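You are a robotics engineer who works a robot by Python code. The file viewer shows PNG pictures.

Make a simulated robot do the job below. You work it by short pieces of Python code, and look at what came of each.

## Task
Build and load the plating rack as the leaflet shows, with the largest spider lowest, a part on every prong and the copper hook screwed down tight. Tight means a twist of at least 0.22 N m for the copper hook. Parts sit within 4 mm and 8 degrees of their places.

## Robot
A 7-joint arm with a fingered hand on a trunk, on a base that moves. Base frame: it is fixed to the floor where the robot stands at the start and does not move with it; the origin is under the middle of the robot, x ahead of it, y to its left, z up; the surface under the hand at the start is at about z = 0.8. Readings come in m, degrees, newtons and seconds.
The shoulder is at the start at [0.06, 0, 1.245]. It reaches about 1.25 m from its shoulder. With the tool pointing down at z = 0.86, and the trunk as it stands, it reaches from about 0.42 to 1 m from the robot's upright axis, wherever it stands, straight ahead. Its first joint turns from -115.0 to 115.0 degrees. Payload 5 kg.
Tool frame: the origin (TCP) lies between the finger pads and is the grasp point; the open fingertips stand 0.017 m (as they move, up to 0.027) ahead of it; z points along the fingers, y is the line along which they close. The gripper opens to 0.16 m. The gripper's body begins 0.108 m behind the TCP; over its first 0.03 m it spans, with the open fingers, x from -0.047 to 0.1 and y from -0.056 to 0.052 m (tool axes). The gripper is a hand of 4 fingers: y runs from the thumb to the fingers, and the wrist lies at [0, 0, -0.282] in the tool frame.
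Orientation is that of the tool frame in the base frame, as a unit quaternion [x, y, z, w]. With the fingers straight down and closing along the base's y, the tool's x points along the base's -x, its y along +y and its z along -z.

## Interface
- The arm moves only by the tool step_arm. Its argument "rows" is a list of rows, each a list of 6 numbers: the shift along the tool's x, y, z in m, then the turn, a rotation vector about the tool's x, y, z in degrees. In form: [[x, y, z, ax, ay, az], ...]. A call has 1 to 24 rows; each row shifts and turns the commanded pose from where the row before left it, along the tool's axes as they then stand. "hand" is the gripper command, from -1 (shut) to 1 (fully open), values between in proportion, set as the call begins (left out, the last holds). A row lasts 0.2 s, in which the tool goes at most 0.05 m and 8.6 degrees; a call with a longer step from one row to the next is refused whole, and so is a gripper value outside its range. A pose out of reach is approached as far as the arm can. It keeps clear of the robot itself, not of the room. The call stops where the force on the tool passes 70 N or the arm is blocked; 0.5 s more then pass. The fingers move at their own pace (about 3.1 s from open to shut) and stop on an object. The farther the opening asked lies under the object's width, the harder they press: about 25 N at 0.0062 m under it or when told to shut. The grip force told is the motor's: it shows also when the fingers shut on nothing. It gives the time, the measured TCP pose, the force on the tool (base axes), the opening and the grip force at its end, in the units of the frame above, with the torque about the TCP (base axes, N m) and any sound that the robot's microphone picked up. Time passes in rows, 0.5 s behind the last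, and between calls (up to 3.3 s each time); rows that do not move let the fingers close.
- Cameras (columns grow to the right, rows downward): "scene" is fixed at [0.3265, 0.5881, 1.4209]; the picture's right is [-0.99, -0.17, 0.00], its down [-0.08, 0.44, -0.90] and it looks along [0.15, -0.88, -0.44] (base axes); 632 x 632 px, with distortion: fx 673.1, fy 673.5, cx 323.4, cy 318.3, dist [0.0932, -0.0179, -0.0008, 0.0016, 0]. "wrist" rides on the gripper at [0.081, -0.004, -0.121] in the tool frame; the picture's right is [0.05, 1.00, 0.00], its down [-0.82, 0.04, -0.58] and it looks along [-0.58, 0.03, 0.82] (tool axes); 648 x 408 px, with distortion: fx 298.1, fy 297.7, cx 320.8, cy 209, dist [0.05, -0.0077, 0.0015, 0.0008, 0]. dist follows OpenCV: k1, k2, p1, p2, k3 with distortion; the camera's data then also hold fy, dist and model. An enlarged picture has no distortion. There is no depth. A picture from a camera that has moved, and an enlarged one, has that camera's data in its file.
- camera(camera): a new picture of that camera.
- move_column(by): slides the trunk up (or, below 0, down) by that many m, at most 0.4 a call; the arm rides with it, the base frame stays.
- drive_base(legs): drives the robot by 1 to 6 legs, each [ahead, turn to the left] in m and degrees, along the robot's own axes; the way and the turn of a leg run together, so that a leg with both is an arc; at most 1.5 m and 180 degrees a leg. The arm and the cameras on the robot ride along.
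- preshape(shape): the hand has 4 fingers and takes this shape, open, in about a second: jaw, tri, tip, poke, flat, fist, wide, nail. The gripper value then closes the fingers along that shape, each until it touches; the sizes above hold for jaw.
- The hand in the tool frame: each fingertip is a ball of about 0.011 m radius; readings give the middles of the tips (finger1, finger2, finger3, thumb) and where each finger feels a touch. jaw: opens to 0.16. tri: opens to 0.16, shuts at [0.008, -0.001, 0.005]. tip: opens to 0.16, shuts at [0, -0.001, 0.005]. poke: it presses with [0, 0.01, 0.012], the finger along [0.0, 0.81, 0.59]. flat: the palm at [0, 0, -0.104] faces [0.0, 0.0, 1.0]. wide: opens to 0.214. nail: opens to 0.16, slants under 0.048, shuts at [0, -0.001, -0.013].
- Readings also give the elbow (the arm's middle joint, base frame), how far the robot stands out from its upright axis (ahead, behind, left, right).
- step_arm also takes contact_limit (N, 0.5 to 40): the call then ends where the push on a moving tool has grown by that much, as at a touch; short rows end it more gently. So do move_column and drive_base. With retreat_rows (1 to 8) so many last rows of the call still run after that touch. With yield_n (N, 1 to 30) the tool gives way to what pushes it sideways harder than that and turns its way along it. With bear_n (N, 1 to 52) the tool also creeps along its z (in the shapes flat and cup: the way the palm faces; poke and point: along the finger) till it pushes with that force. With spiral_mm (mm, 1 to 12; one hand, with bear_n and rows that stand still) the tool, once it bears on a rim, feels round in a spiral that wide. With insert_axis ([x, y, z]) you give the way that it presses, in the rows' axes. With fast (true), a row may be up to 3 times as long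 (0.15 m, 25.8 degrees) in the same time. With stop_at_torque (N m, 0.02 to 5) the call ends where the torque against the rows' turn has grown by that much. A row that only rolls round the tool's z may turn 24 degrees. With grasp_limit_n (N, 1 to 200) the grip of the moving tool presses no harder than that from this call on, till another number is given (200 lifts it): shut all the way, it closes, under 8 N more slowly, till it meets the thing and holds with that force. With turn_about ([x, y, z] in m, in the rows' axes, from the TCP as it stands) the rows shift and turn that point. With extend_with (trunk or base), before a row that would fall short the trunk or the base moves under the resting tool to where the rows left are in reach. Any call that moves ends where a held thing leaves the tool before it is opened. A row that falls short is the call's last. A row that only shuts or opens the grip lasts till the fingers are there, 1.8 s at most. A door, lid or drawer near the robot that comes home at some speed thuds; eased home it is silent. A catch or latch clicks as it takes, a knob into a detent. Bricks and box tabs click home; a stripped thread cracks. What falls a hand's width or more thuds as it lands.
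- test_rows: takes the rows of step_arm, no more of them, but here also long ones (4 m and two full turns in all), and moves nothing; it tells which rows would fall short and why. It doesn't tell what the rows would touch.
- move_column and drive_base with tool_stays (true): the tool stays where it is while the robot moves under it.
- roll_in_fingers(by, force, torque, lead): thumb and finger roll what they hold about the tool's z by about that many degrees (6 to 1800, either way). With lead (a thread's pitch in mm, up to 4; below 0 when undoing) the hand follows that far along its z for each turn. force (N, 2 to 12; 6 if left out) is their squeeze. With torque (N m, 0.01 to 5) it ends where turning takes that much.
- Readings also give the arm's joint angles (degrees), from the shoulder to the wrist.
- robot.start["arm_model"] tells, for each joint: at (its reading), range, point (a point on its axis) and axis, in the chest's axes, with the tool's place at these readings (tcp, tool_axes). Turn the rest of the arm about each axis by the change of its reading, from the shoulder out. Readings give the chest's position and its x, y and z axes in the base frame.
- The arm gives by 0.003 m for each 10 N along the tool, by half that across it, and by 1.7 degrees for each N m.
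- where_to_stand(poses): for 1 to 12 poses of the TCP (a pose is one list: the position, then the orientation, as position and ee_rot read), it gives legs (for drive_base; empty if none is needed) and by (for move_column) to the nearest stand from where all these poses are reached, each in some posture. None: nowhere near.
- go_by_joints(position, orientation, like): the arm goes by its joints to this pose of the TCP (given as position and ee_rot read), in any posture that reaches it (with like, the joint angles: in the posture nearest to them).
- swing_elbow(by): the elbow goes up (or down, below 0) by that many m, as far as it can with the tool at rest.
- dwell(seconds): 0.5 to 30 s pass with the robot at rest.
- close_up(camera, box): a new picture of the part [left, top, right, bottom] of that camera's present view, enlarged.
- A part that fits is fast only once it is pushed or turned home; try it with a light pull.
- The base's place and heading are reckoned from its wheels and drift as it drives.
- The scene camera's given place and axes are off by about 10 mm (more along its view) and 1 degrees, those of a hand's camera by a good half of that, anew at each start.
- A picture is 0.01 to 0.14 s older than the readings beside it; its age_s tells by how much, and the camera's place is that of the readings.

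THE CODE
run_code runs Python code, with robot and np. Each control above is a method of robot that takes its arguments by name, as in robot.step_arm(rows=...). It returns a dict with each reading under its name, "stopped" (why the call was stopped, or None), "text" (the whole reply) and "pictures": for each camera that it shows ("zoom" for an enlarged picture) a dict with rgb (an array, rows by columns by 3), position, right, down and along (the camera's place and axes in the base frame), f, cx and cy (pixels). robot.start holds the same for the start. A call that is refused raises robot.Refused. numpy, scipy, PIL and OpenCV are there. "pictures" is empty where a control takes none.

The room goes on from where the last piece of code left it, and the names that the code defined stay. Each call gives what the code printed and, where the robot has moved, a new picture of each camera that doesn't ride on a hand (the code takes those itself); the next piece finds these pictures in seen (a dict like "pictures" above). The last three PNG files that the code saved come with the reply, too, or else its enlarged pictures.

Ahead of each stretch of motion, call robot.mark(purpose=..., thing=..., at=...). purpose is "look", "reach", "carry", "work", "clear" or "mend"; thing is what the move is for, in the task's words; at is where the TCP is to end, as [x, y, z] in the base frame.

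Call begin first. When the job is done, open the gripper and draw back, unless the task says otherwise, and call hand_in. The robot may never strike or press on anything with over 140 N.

Request:
begin()

```text
The code runs in /workdir/runs/start0.
time: 0.0
position: [0.5596, -0.3089, 1.2185]
ee_rot: [0.0, 1.0, 0.0, 0.0]
contact_force: [0.3, -0.2, -0.3]
wrist_torque: [-0.03, -0.01, 0.0]
grip_width: 0.1596
gripper_force: 0.0
shape: jaw
fingertips: [[0.0297, 0.0903, 0.0065], [0.0001, 0.0906, 0.0066], [-0.0296, 0.0907, 0.0067], [-0.0005, -0.0923, 0.0039]]
joint angles: [34.3, 15.6, 2.9, 107.2, -0.9, 57.2, -121.0]
elbow: [0.2075, -0.0976, 1.714]
trunk travel left (down, up): [-0.6, 0.39]
robot x, y, heading: [0.0031, 0.002, -0.1]
stands out: [0.625, 0.31, 0.35, 0.418]
chest position: [-0.0006, -0.0004, 1.2453]
chest axes: [[1.0, 0.0, -0.0001], [0.0, 1.0, 0.0], [0.0001, 0.0, 1.0]]
at 0 s; pictures: scene
```

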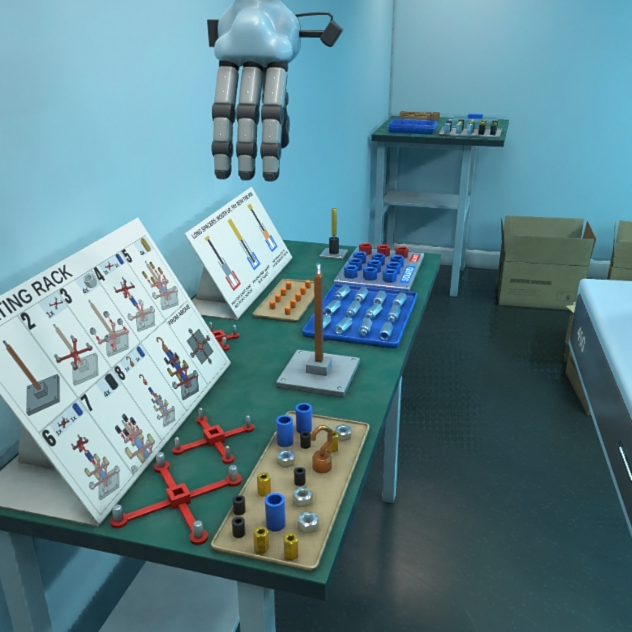

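```python
import numpy as np, cv2
from PIL import Image
print(robot.start.keys())
print(robot.start['arm_model'])
def save(p,name,scale=1):
    im=Image.fromarray(p['rgb'])
    if scale!=1: im=im.resize((int(im.width*scale),int(im.height*scale)),Image.LANCZOS)
    im.save(name)
r=robot.camera(camera='wrist'); w0=r['pictures']['wrist']; save(w0,'w0.png',2)
print({k:v for k,v in w0.items() if k!='rgb'})
r=robot.close_up(camera='scene',box=[0,210,240,530]); z=r['pictures']['zoom']; save(z,'z1.png'); print(z['rgb'].shape,{k:v for k,v in z.items() if k!='rgb'})
r=robot.close_up(camera='scene',box=[170,180,310,320]); z=r['pictures']['zoom']; save(z,'z2.png')
```

```text
dict_keys(['stopped', 'text', 'time', 'position', 'ee_rot', 'contact_force', 'wrist_torque', 'grip_width', 'gripper_force', 'shape', 'fingertips', 'joint angles', 'elbow', 'trunk travel left (down, up)', 'robot x, y, heading', 'stands out', 'chest position', 'chest axes', 'pictures', 'arm_model'])
{'at': [34.31, 15.64, 2.91, 107.21, -0.89, 57.17, -121.03], 'range': [[-112.0, 112.0], [-18.0, 155.0], [-147.0, 147.0], [2.0, 147.0], [-164.0, 164.0], [-115.0, 115.0], [-172.0, 172.0]], 'point': [[0.0599, 0.0, -0.0999], [0.0599, 0.0001, 0.0001], [0.0933, -0.0227, 0.1443], [0.2066, -0.0974, 0.4692], [0.3325, -0.1739, 0.4255], [0.5582, -0.3096, 0.2557], [0.5582, -0.3096, 0.1857]], 'axis': [[0.0001, 0.0, -1.0], [0.5637, 0.826, 0.0], [0.2226, -0.1519, 0.963], [0.5227, 0.8524, 0.0137], [0.7202, -0.4329, -0.5421], [0.5155, 0.8569, 0.0005], [0.0004, 0.0004, -1.0]], 'slides': [False, False, False, False, False, False, False], 'tcp': [0.5583, -0.3095, -0.026], 'tool_axes': [[-1.0, 0.0, -0.0004], [0.0, 1.0, 0.0004], [0.0004, 0.0004, -1.0]]}
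{'position': array([ 0.4778, -0.3128,  1.3403]), 'right': array([-5.130e-02,  9.987e-01,  6.000e-04]), 'down': array([0.8142, 0.0415, 0.579 ]), 'along': array([ 0.5783,  0.0302, -0.8153]), 'f': 298.1, 'cx': 320.8, 'cy': 209.0, 'fy': 297.7, 'dist': array([ 0.05  , -0.0077,  0.0015,  0.0008,  0.    ]), 'model': 'radial', 'age_s': 0.141}
(632, 632, 3) {'position': array([0.3265, 0.5881, 1.4209]), 'right': array([-0.9856, -0.1692,  0.    ]), 'down': array([-0.0751,  0.4373, -0.8962]), 'along': array([ 0.1517, -0.8832, -0.4437]), 'f': 1339.6, 'cx': 636.0, 'cy': 214.6, 'age_s': 0.116}
at 0 s; pictures: w0.png, z1.png, z2.png
```

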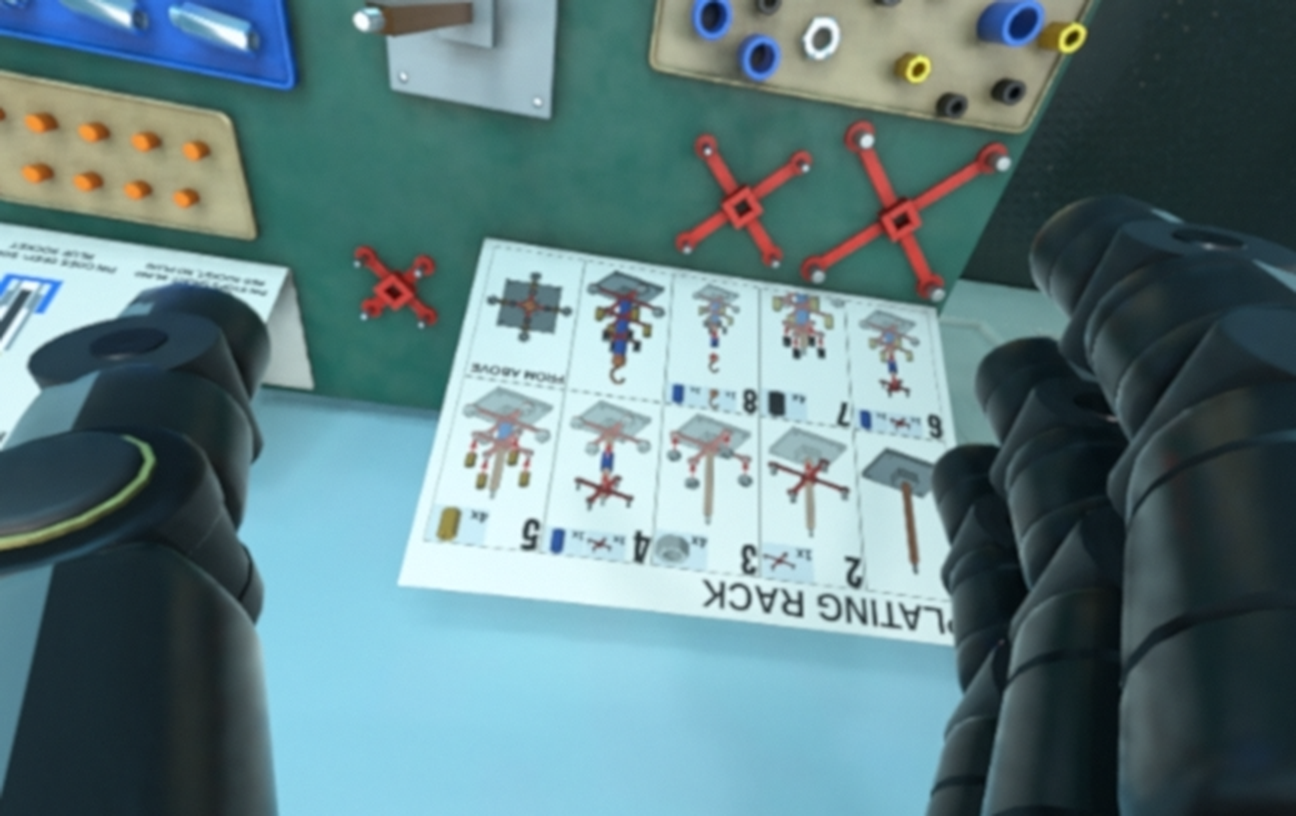

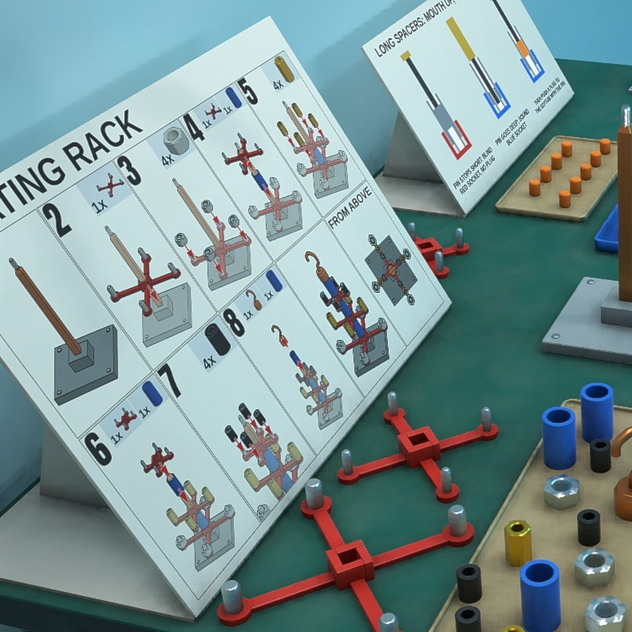

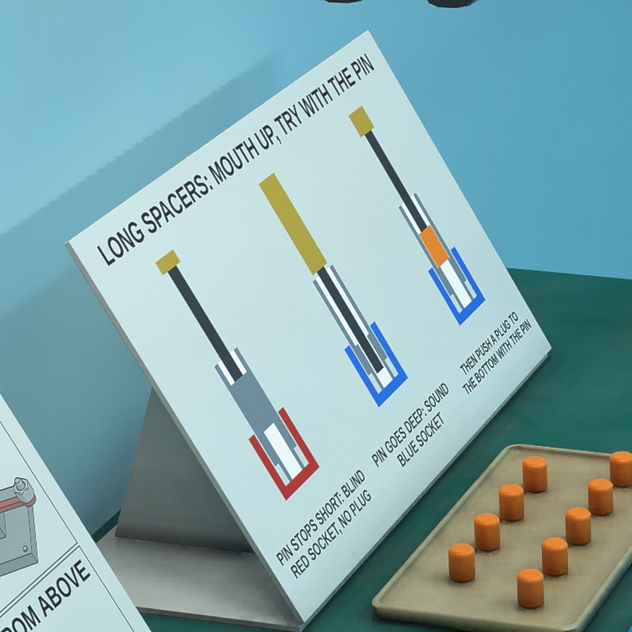

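```python
def zoom(cam,box,name=None,rot=False):
    r=robot.close_up(camera=cam,box=box); z=r['pictures']['zoom']
    if name:
        im=Image.fromarray(z['rgb'])
        if rot: im=im.rotate(180)
        im=im.resize((int(im.width*1.5),int(im.height*1.5)),Image.LANCZOS)
        im.save(name)
    return z
z=zoom('scene',[0,280,110,390+20],'z1.png')
z=zoom('scene',[75,230,185,340],'z2.png')
z=zoom('scene',[125,300,235,410],'z3.png')
```

```text
at 0 s; pictures: z1.png, z2.png, z3.png
```

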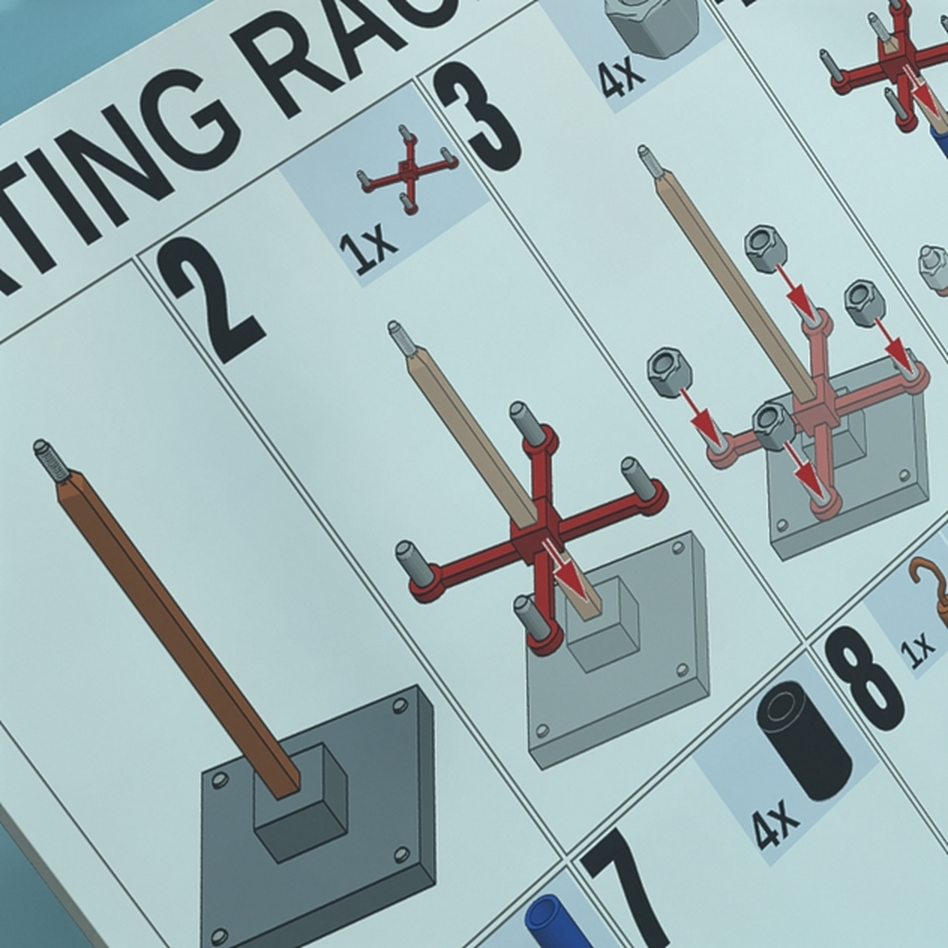

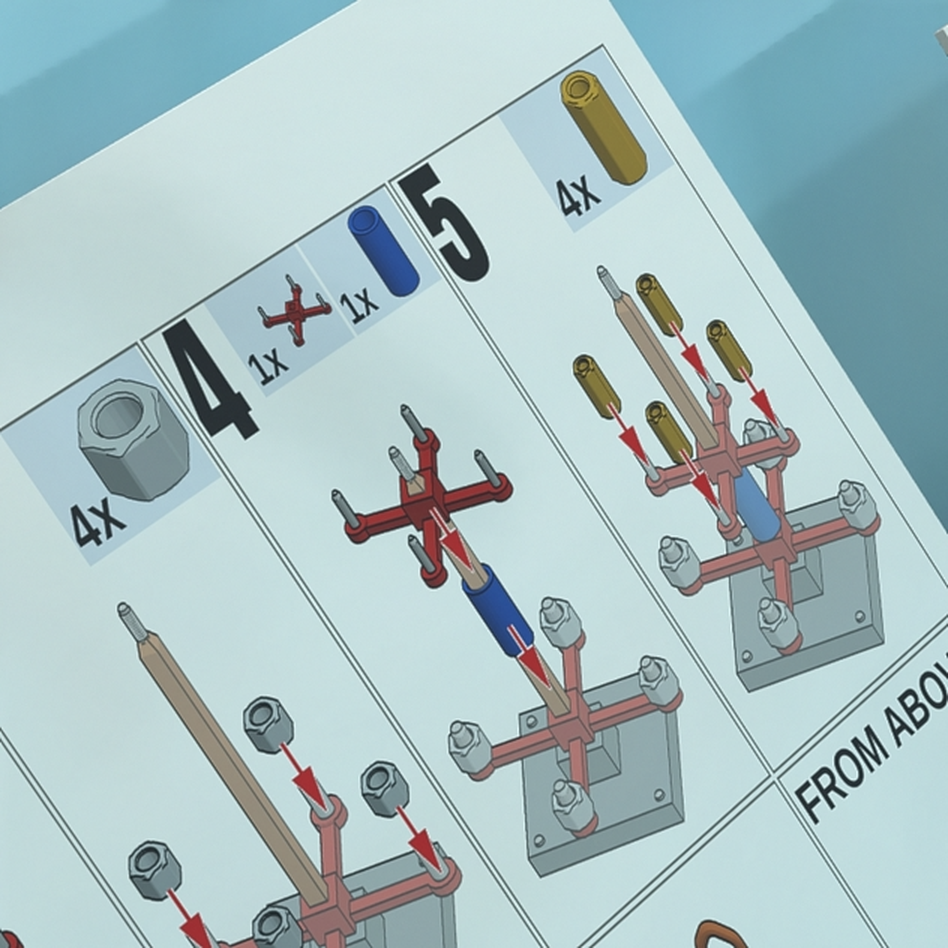

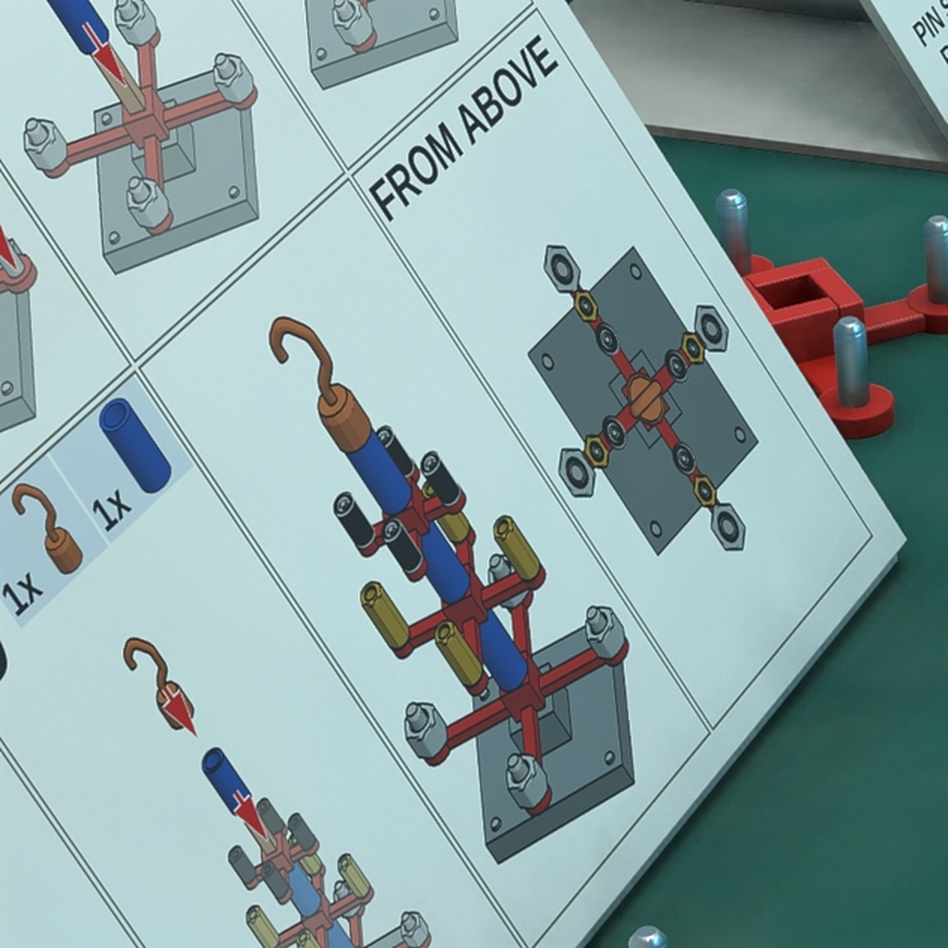

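```python
z=zoom('scene',[40,380,170,510],'z1.png')
z=zoom('wrist',[200,110,360,300],'z2.png',True)
z=zoom('wrist',[320,120,490,320],'z3.png',True)
```

```text
at 0 s; pictures: z1.png, z2.png, z3.png
```

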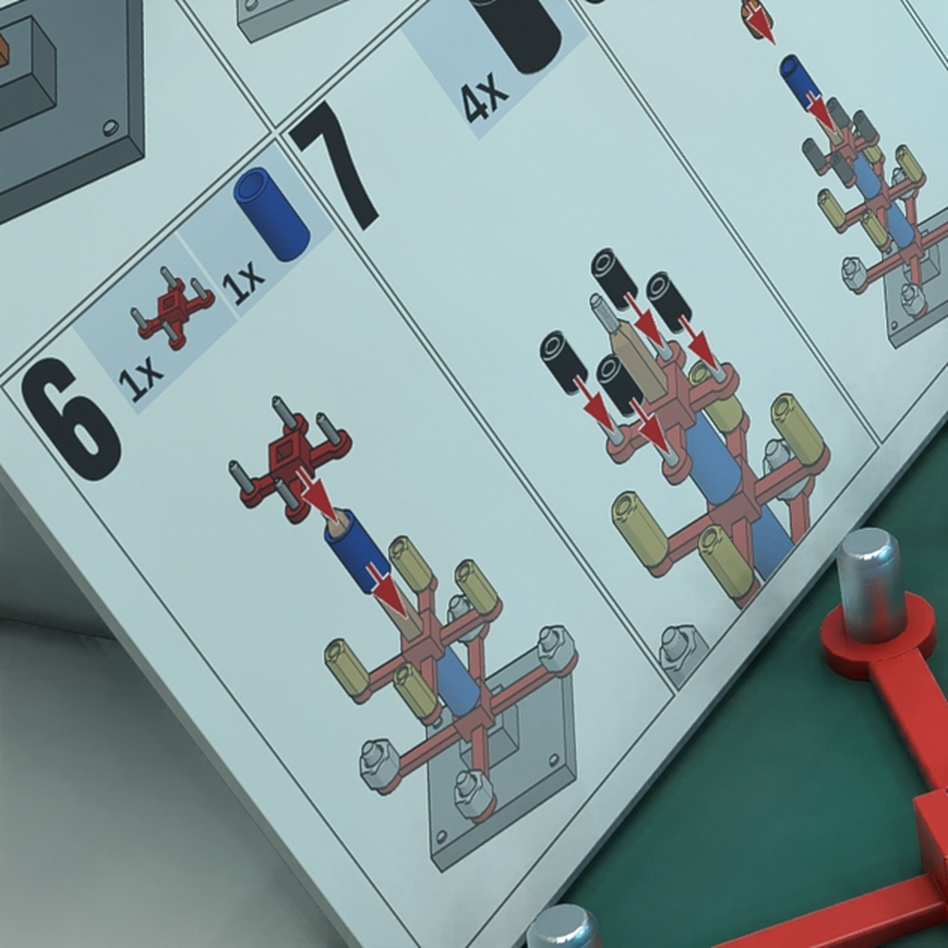

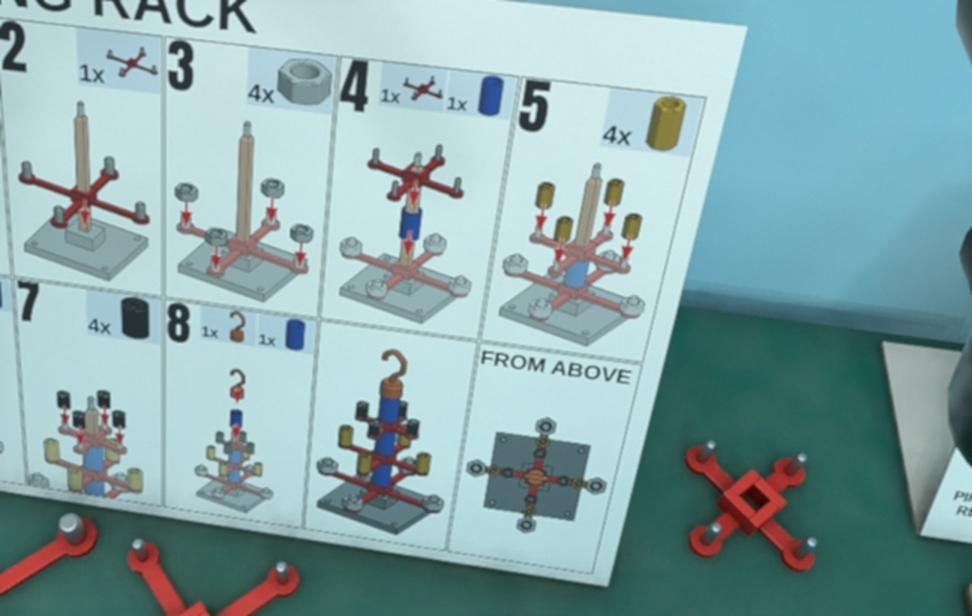

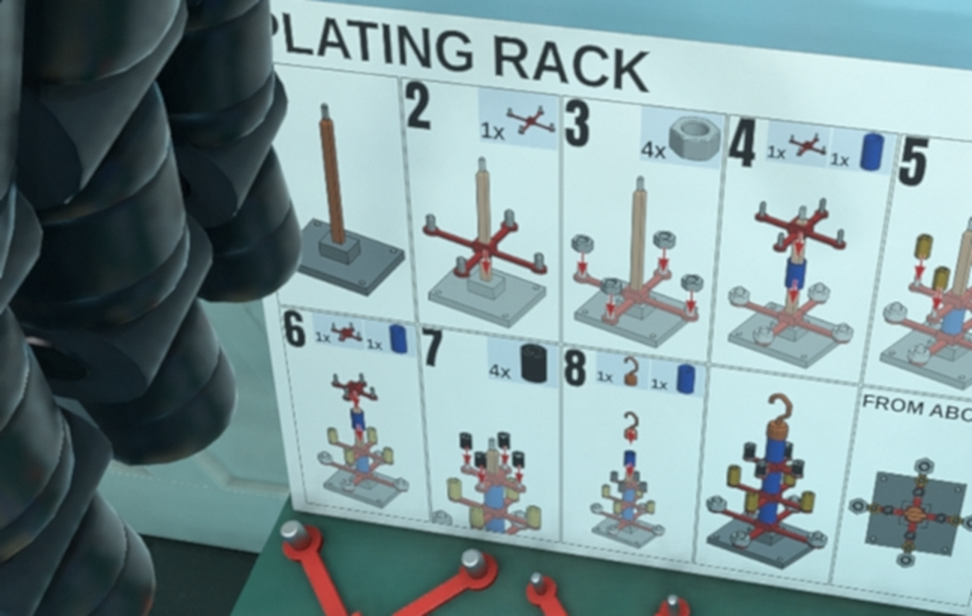

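```python
S={}
S['trayA']=zoom('scene',[255,390,375,510],'z1.png')
S['trayB']=zoom('scene',[210,460,335,585],'z2.png')
S['mast']=zoom('scene',[250,255,390,405],'z3.png')
```

```text
at 0 s; pictures: z1.png, z2.png, z3.png
```

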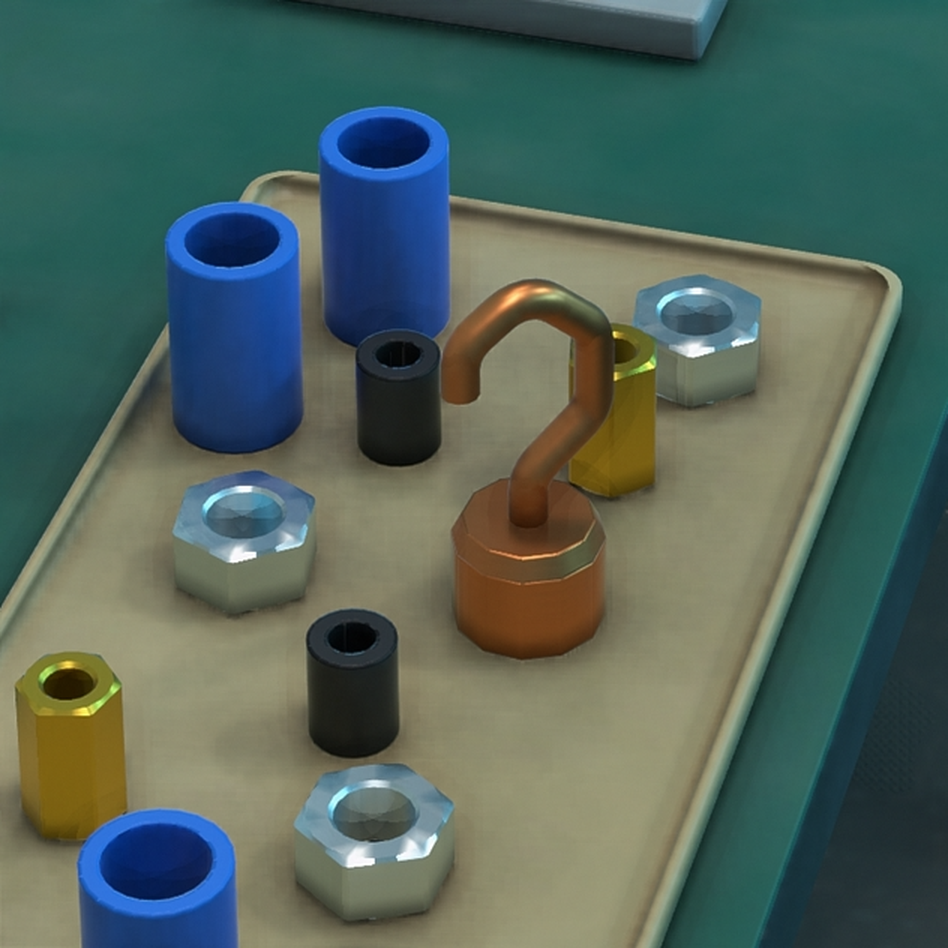

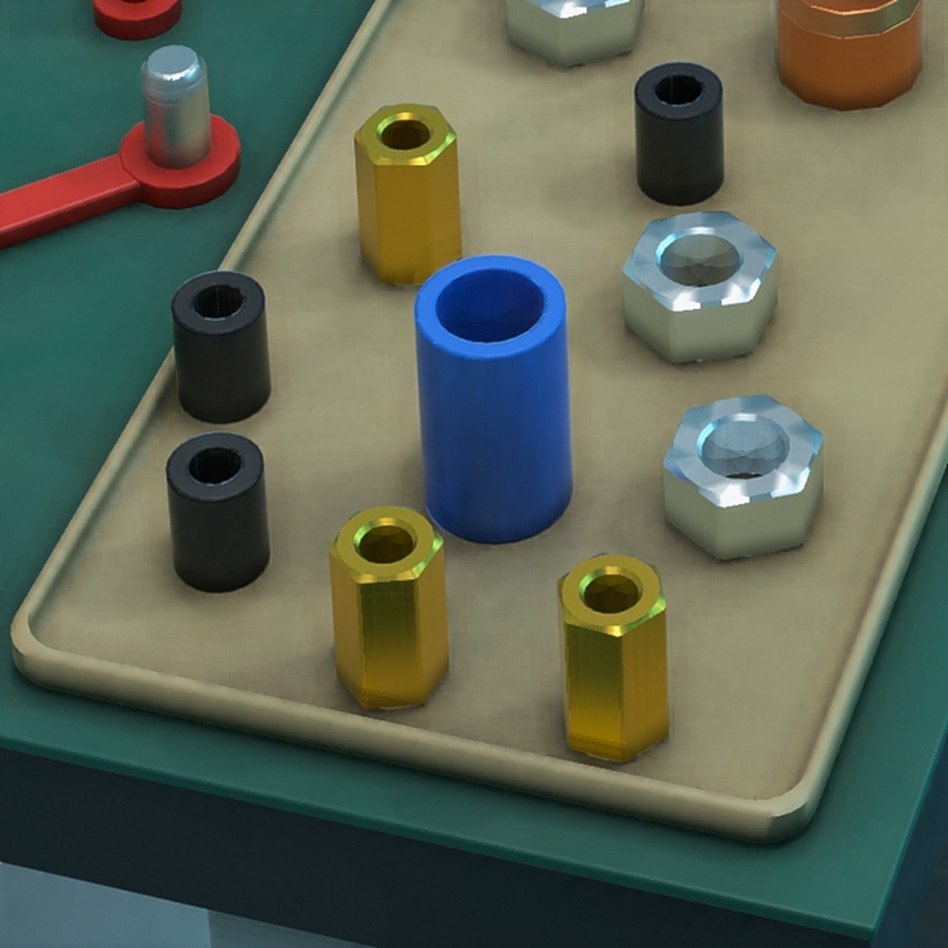

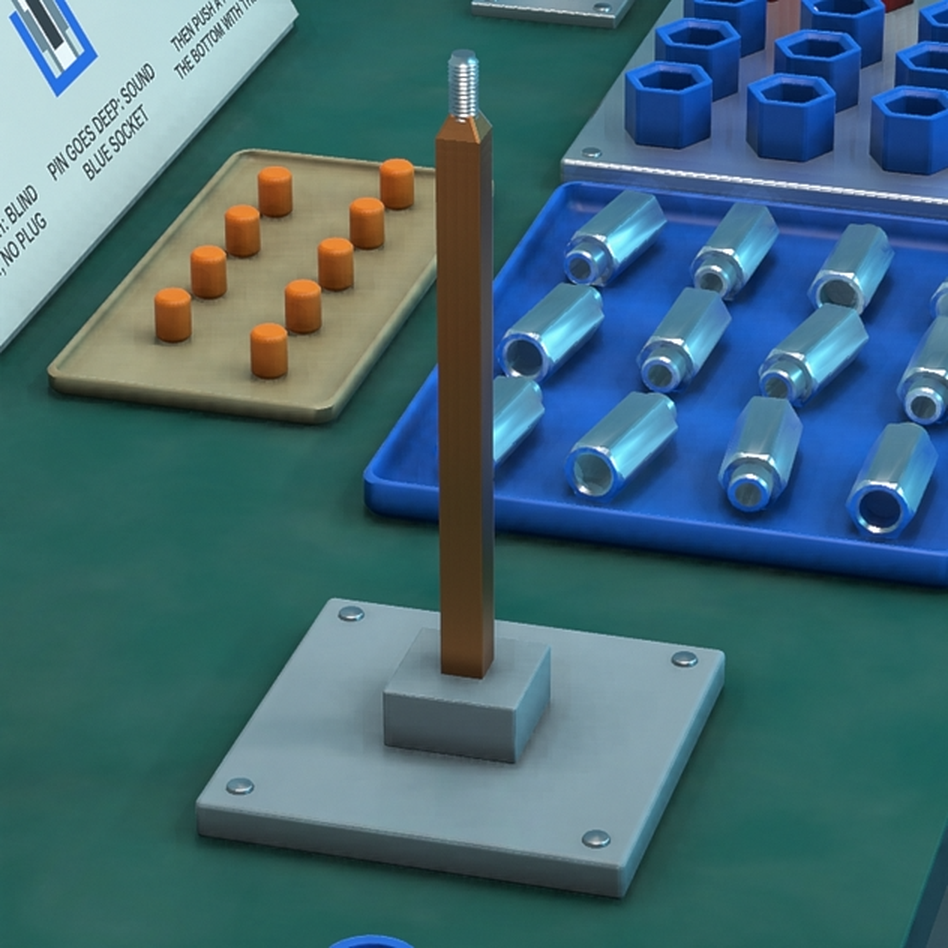

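```python
S['sp']=zoom('scene',[100,395,265,560],'z1.png')
S['wsp']=zoom('wrist',[320,30,520,160],'z2.png')
S['wtray']=zoom('wrist',[320,0,560,100],'z3.png')
```

```text
at 0 s; pictures: z1.png, z2.png, z3.png
```

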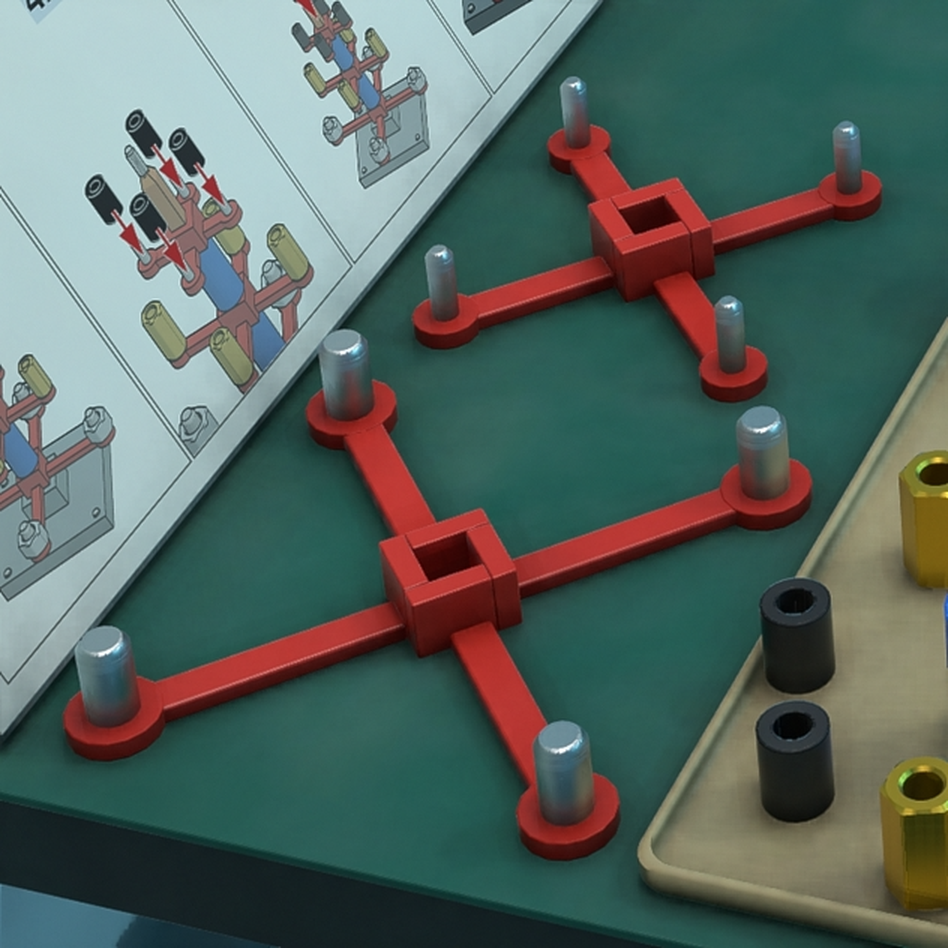

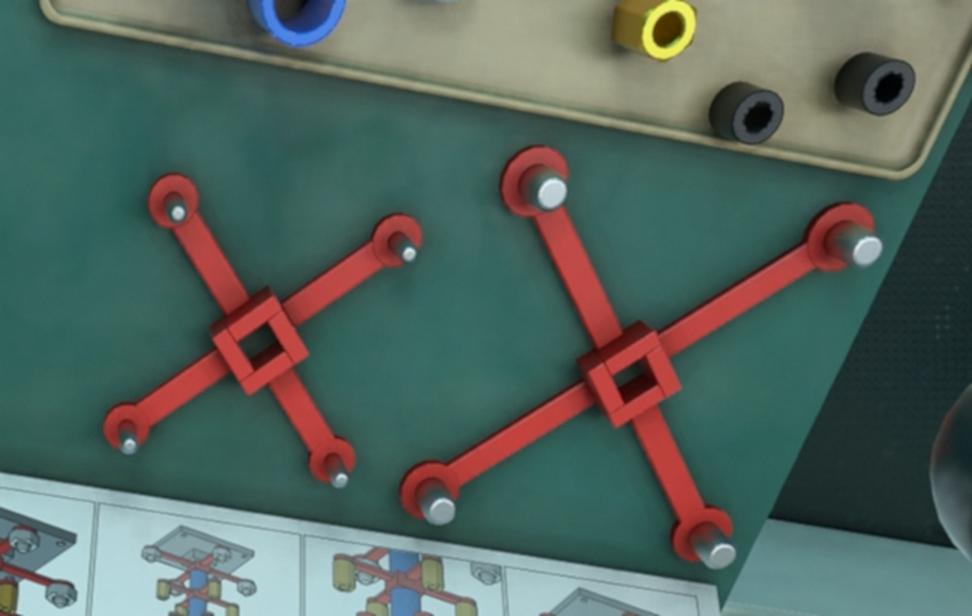

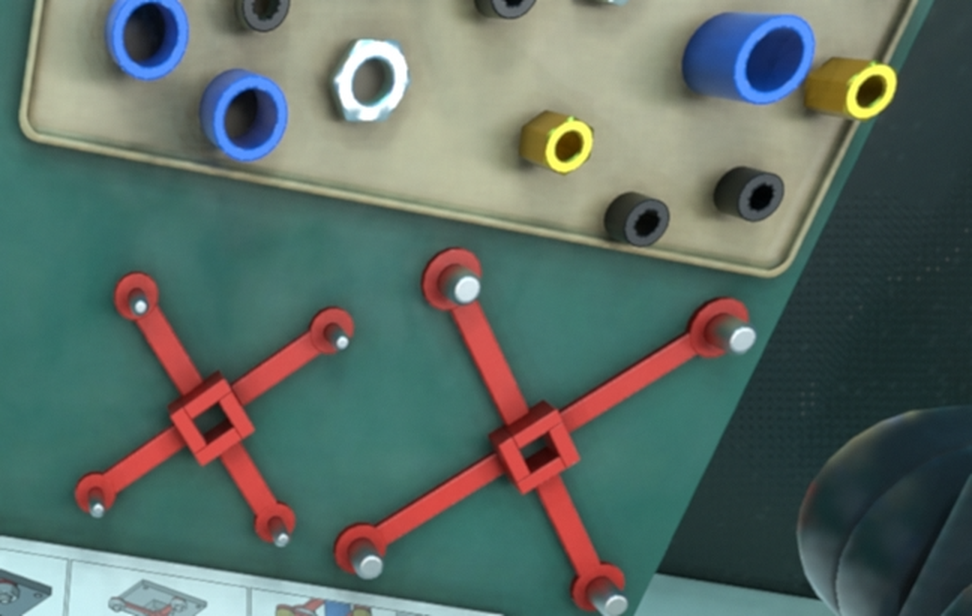

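```python
S['hand']=zoom('scene',[170,0,360,190],'z1.png')
S['wmast']=zoom('wrist',[165,0,295,80],'z2.png')
S['wsm']=zoom('wrist',[145,110,250,180],'z3.png')
def ray(p,u,v):
    if 'dist' in p and p.get('dist') is not None:
        K=np.array([[p['f'],0,p['cx']],[0,p['fy'],p['cy']],[0,0,1]])
        xy=cv2.undistortPoints(np.array([[[u,v]]],float),K,np.array(p['dist']))[0,0]
    else: xy=np.array([(u-p['cx'])/p['f'],(v-p['cy'])/p['f']])
    d=xy[0]*np.array(p['right'])+xy[1]*np.array(p['down'])+np.array(p['along'])
    return np.array(p['position']),d/np.linalg.norm(d)
def d2p(u,v,s=1.5): return ((u+.5)/s-.5,(v+.5)/s-.5)
def tri(rays):
    A=np.zeros((3,3));b=np.zeros(3)
    for o,d in rays:
        M=np.eye(3)-np.outer(d,d);A+=M;b+=M@o
    X=np.linalg.solve(A,b)
    return X,[round(float(np.linalg.norm(np.cross(X-o,d)))*1000,1) for o,d in rays]
def onz(p,u,v,z):
    o,d=ray(p,u,v); return o+d*(z-o[2])/d[2]
np.set_printoptions(precision=4,suppress=True,linewidth=160)
pairs={'Lp1':((344,341),(437,510)),'Lp2':((762,417),(551,192)),'Lp3':((562,734),(866,249)),'Lp4':((102,640),(720,553)),
'Mp1':((573,83),(129,444)),'Mp2':((846,128),(177,212)),'Mp3':((729,303),(408,253)),'Mp4':((439,252),(339,478)),
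'Lhub':((447,553),(637,380)),'Mhub':((649,212),(262,347))}
for k,(a,b) in pairs.items():
    print(k,*tri([ray(S['sp'],*d2p(*a)),ray(S['wsp'],*d2p(*b))]))
for k in S: print(k,S[k]['rgb'].shape,S[k]['f'],S[k]['cx'],S[k]['cy'])
```

```text
Lp1 [ 0.6848 -0.1414  0.8183] [3.2, 3.2]
Lp2 [ 0.5718 -0.1283  0.8207] [4.7, 4.7]
Lp3 [ 0.5834 -0.016   0.8225] [4.2, 4.2]
Lp4 [ 0.6955 -0.028   0.8209] [3.1, 3.1]
Mp1 [ 0.6665 -0.262   0.8165] [4.0, 4.0]
Mp2 [ 0.5855 -0.2532  0.8175] [5.0, 5.0]
Mp3 [ 0.5938 -0.172   0.8189] [4.5, 4.5]
Mp4 [ 0.6748 -0.1811  0.8176] [3.6, 3.6]
Lhub [ 0.6338 -0.077   0.8131] [3.7, 3.7]
Mhub [ 0.6301 -0.2163  0.8106] [4.1, 4.1]
trayA (632, 632, 3) 3551.3 360.2 -374.8
trayB (632, 632, 3) 3420.0 573.2 -710.5
mast (632, 632, 3) 2841.0 330.3 266.7
sp (632, 632, 3) 2601.3 855.6 -292.6
wsp (411, 648, 3) 951.7 14.2 564.4
wtray (411, 648, 3) 831.2 2.4 573.3
hand (632, 632, 3) 2254.1 510.0 1050.8
wmast (411, 648, 3) 1513.3 776.8 1043.8
wsm (411, 648, 3) 1753.4 1040.5 579.7
at 0 s; pictures: z1.png, z2.png, z3.png
```

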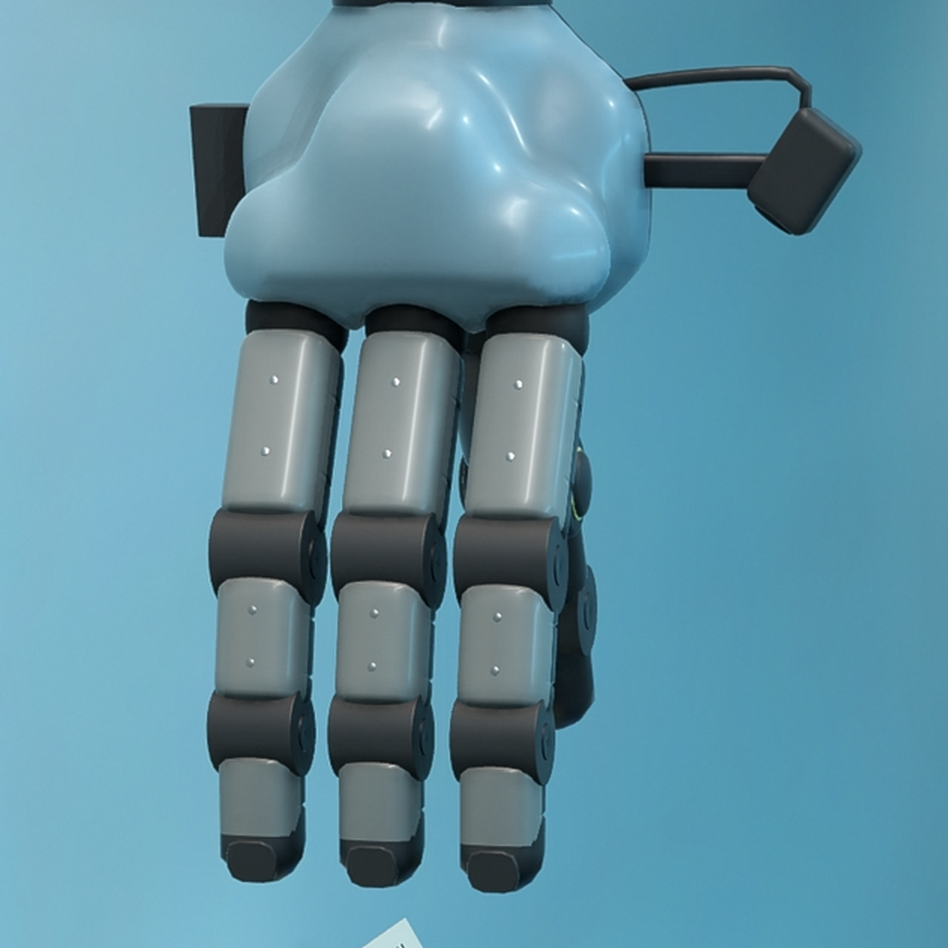

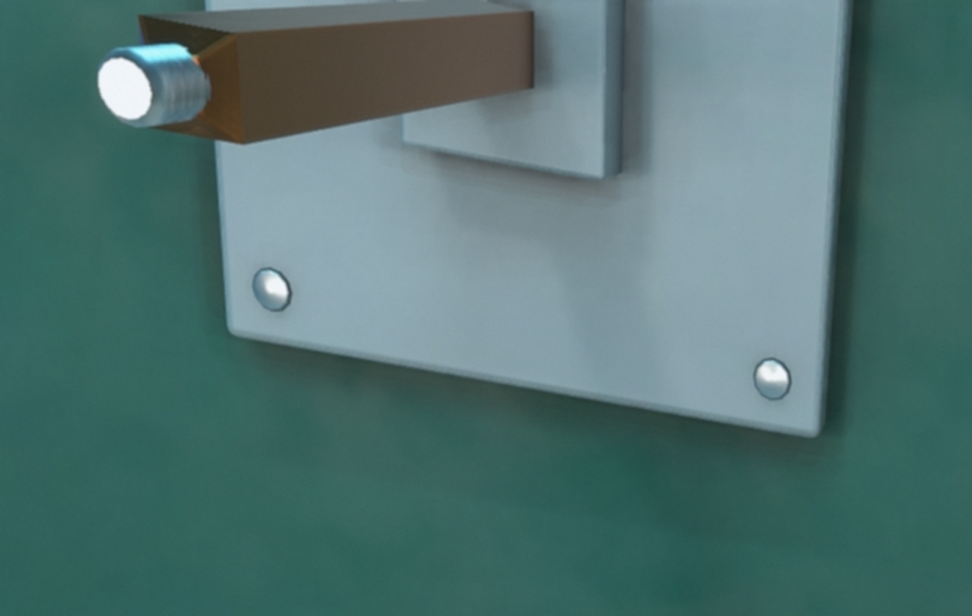

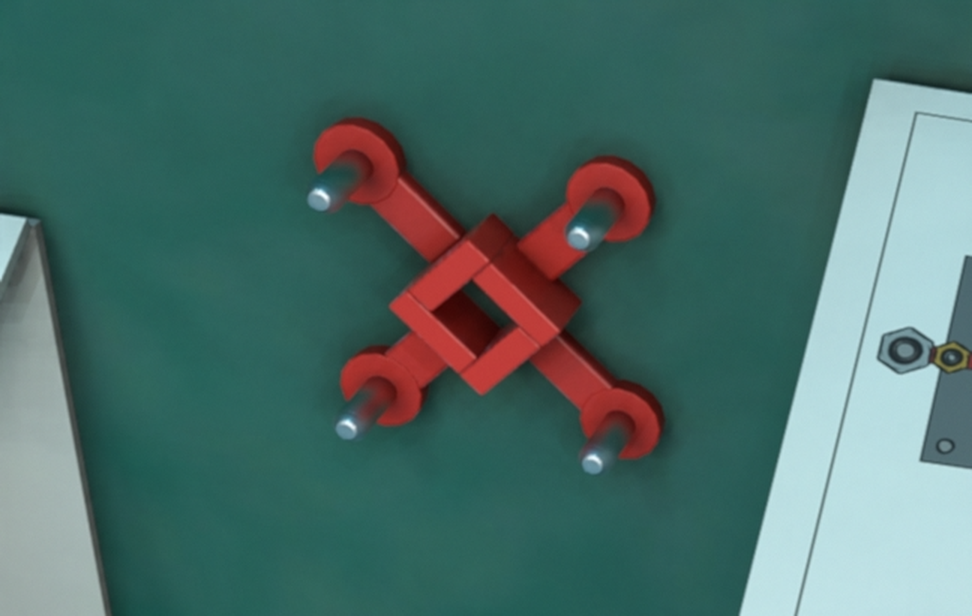

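```python
P={'top':(('mast',462,56),('wmast',124,89)),
'screwNL':(('mast',239,785),('wmast',772,379)),
'screwFL':(('mast',351,613),('wmast',272,289)),
'blockNL':(('mast',384,691),('wmast',606,177)),
'shoulderNL':(('mast',436,139),('wmast',243,143)),
'shoulderNR':(('mast',479,143),('wmast',238,33)),
'footNL':(('mast',441,675),('wmast',533,89)),
'footNR':(('mast',483,679),('wmast',533,12)),
'blue1':(('trayA',383,142),('wtray',148,34)),
'blue2':(('trayA',232,240),('wtray',244,118)),
'nut2':(('trayA',244,512),('wtray',373,80)),
'brass2':(('trayB',405,132),('wtray',568,146)),
'blue3':(('trayB',490,303),('wtray',775,59)),
'blk3':(('trayB',218,301),('wtray',645,221)),
'blk4':(('trayB',215,465),('wtray',760,196)),
'brass3':(('trayB',386,541),('wtray',871,91)),
'blk1':(('trayA',398,354),('wtray',265,7)),
}
for k,obs in P.items():
    print(k,*tri([ray(S[c],*d2p(u,v)) for c,u,v in obs]))
def ortho(p,x0,x1,y0,y1,z,res):
    # top view: x up, y left
    xs=np.arange(x1,x0,-res);ys=np.arange(y1,y0,-res)
    X,Y=np.meshgrid(xs,ys,indexing='ij');Pt=np.stack([X,Y,np.full_like(X,z)],-1)-p['position']
    a=Pt@p['right'];b=Pt@p['down'];c=Pt@p['along']
    u=(a/c*p['f']+p['cx']).astype(np.float32);v=(b/c*p['f']+p['cy']).astype(np.float32)
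    return cv2.remap(p['rgb'],u,v,cv2.INTER_CUBIC)
Image.fromarray(ortho(S['wsm'],0.63,0.76,-0.56,-0.43,0.815,0.0002)).save('z1.png')
S['hand2']=zoom('scene',[205,90,310,195],'z2.png')
S['sm']=zoom('scene',[170,285,275,390],'z3.png')
```

```text
top [ 0.5049 -0.4392  1.0056] [7.0, 7.0]
screwNL [ 0.5607 -0.3908  0.8047] [5.6, 5.6]
screwFL [ 0.5498 -0.4935  0.8037] [6.0, 6.0]
blockNL [ 0.5248 -0.4186  0.8226] [6.0, 6.0]
shoulderNL [ 0.5112 -0.4331  0.9839] [6.6, 6.6]
shoulderNR [ 0.4991 -0.4311  0.9847] [6.8, 6.8]
footNL [ 0.511  -0.4313  0.822 ] [6.0, 6.0]
footNR [ 0.4988 -0.4297  0.823 ] [6.1, 6.1]
blue1 [ 0.4975 -0.2623  0.8387] [6.1, 6.1]
blue2 [ 0.5197 -0.226   0.8377] [5.7, 5.7]
nut2 [ 0.5073 -0.1774  0.8128] [5.6, 5.6]
brass2 [ 0.5224 -0.1071  0.8284] [5.1, 5.1]
blue3 [ 0.4928 -0.0511  0.8426] [5.3, 5.3]
blk3 [ 0.5456 -0.0674  0.8207] [5.0, 5.0]
blk4 [ 0.5349 -0.0282  0.8216] [4.8, 4.8]
brass3 [ 0.5002 -0.0075  0.8305] [4.9, 4.9]
blk1 [ 0.4875 -0.2211  0.8193] [5.3, 5.3]
at 0 s; pictures: z1.png, z2.png, z3.png
```

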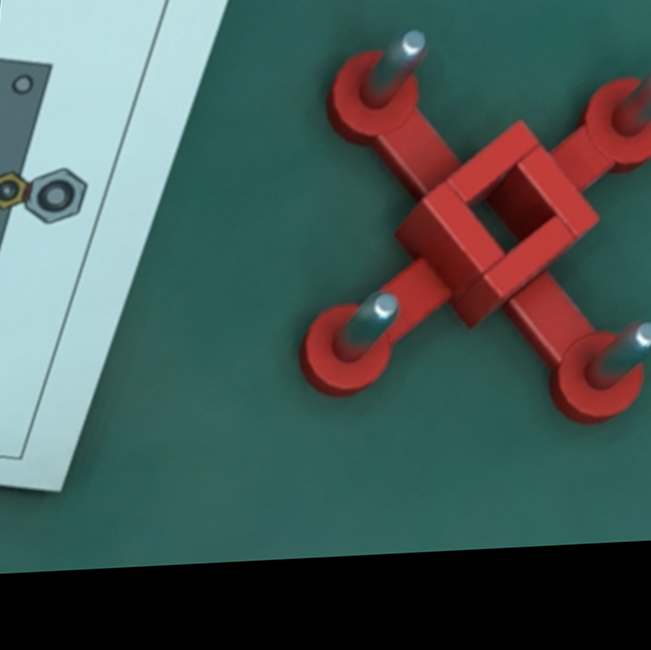

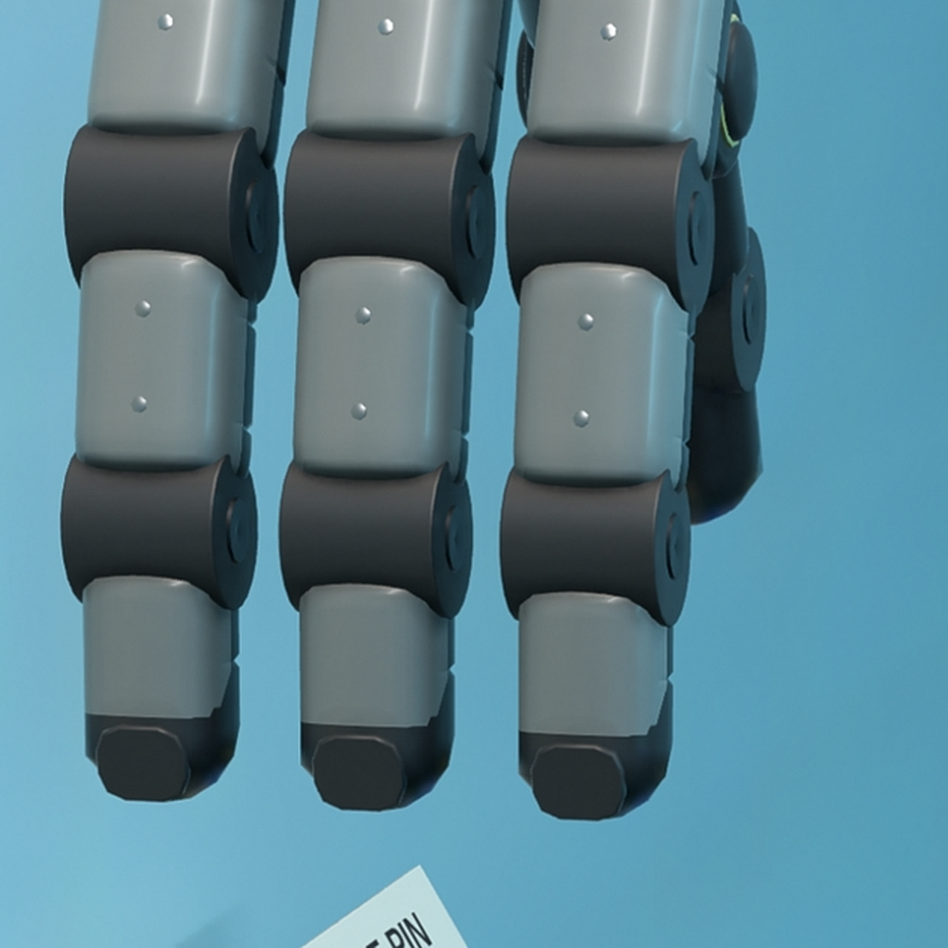

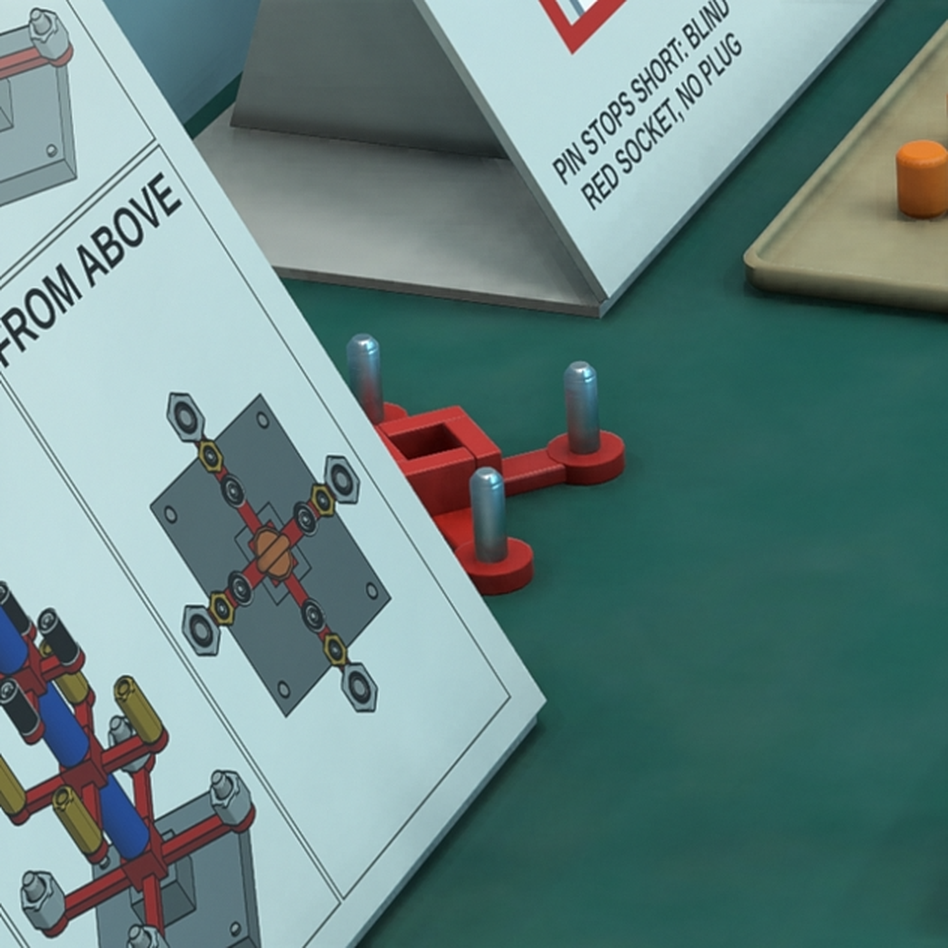

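```python
from scipy.spatial.transform import Rotation as Rot
from scipy.optimize import least_squares
def proj(p,X):
    X=np.atleast_2d(X)-p['position']
    a=X@p['right'];b=X@p['down'];c=X@p['along']
    x=a/c;y=b/c
    if p.get('dist') is not None:
        k1,k2,p1,p2,k3=p['dist'];r2=x*x+y*y;s=1+k1*r2+k2*r2*r2
        x,y=x*s+2*p1*x*y+p2*(r2+2*x*x),y*s+p1*(r2+2*y*y)+2*p2*x*y
    return np.stack([x*p['f']+p['cx'],y*p.get('fy',p['f'])+p['cy']],-1)
st=robot.start
R0=Rot.from_quat(st['ee_rot']).as_matrix();p0=np.array(st['position'])
tips=np.array(st['fingertips'])@R0.T+p0
def sphere_outline(p,C,r):
    d=C-p['position'];L=np.linalg.norm(d);d/=L
    a=np.cross(d,[0,0,1.]);a/=np.linalg.norm(a);b=np.cross(d,a)
    t=np.linspace(0,2*np.pi,60)
    rr=r*np.sqrt(1-(r/L)**2);cc=C-d*r*r/L
    return proj(p,cc+rr*(np.outer(np.cos(t),a)+np.outer(np.sin(t),b)))
def overlay(p,polys,name,s=1.5,pts=None):
    im=cv2.resize(p['rgb'],None,fx=s,fy=s,interpolation=cv2.INTER_CUBIC).copy()
    for q in polys:
        q=(np.array(q)+.5)*s-.5
        cv2.polylines(im,[np.round(q*16).astype(np.int32)],False,(0,255,0),1,cv2.LINE_AA,4)
    Image.fromarray(im).save(name)
overlay(S['hand2'],[sphere_outline(S['hand2'],t,.011) for t in tips],'z1.png')
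overlay(w0,[sphere_outline(w0,t,.011) for t in tips],'z2.png',2)
print(st['text'])
```

```text
time: 0.0
position: [0.5596, -0.3089, 1.2185]
ee_rot: [0.0, 1.0, 0.0, 0.0]
contact_force: [0.3, -0.2, -0.3]
wrist_torque: [-0.03, -0.01, 0.0]
grip_width: 0.1596
gripper_force: 0.0
shape: jaw
fingertips: [[0.0297, 0.0903, 0.0065], [0.0001, 0.0906, 0.0066], [-0.0296, 0.0907, 0.0067], [-0.0005, -0.0923, 0.0039]]
joint angles: [34.3, 15.6, 2.9, 107.2, -0.9, 57.2, -121.0]
elbow: [0.2075, -0.0976, 1.714]
trunk travel left (down, up): [-0.6, 0.39]
robot x, y, heading: [0.0031, 0.002, -0.1]
stands out: [0.625, 0.31, 0.35, 0.418]
chest position: [-0.0006, -0.0004, 1.2453]
chest axes: [[1.0, 0.0, -0.0001], [0.0, 1.0, 0.0], [0.0001, 0.0, 1.0]]
at 0 s; pictures: z1.png, z2.png
```

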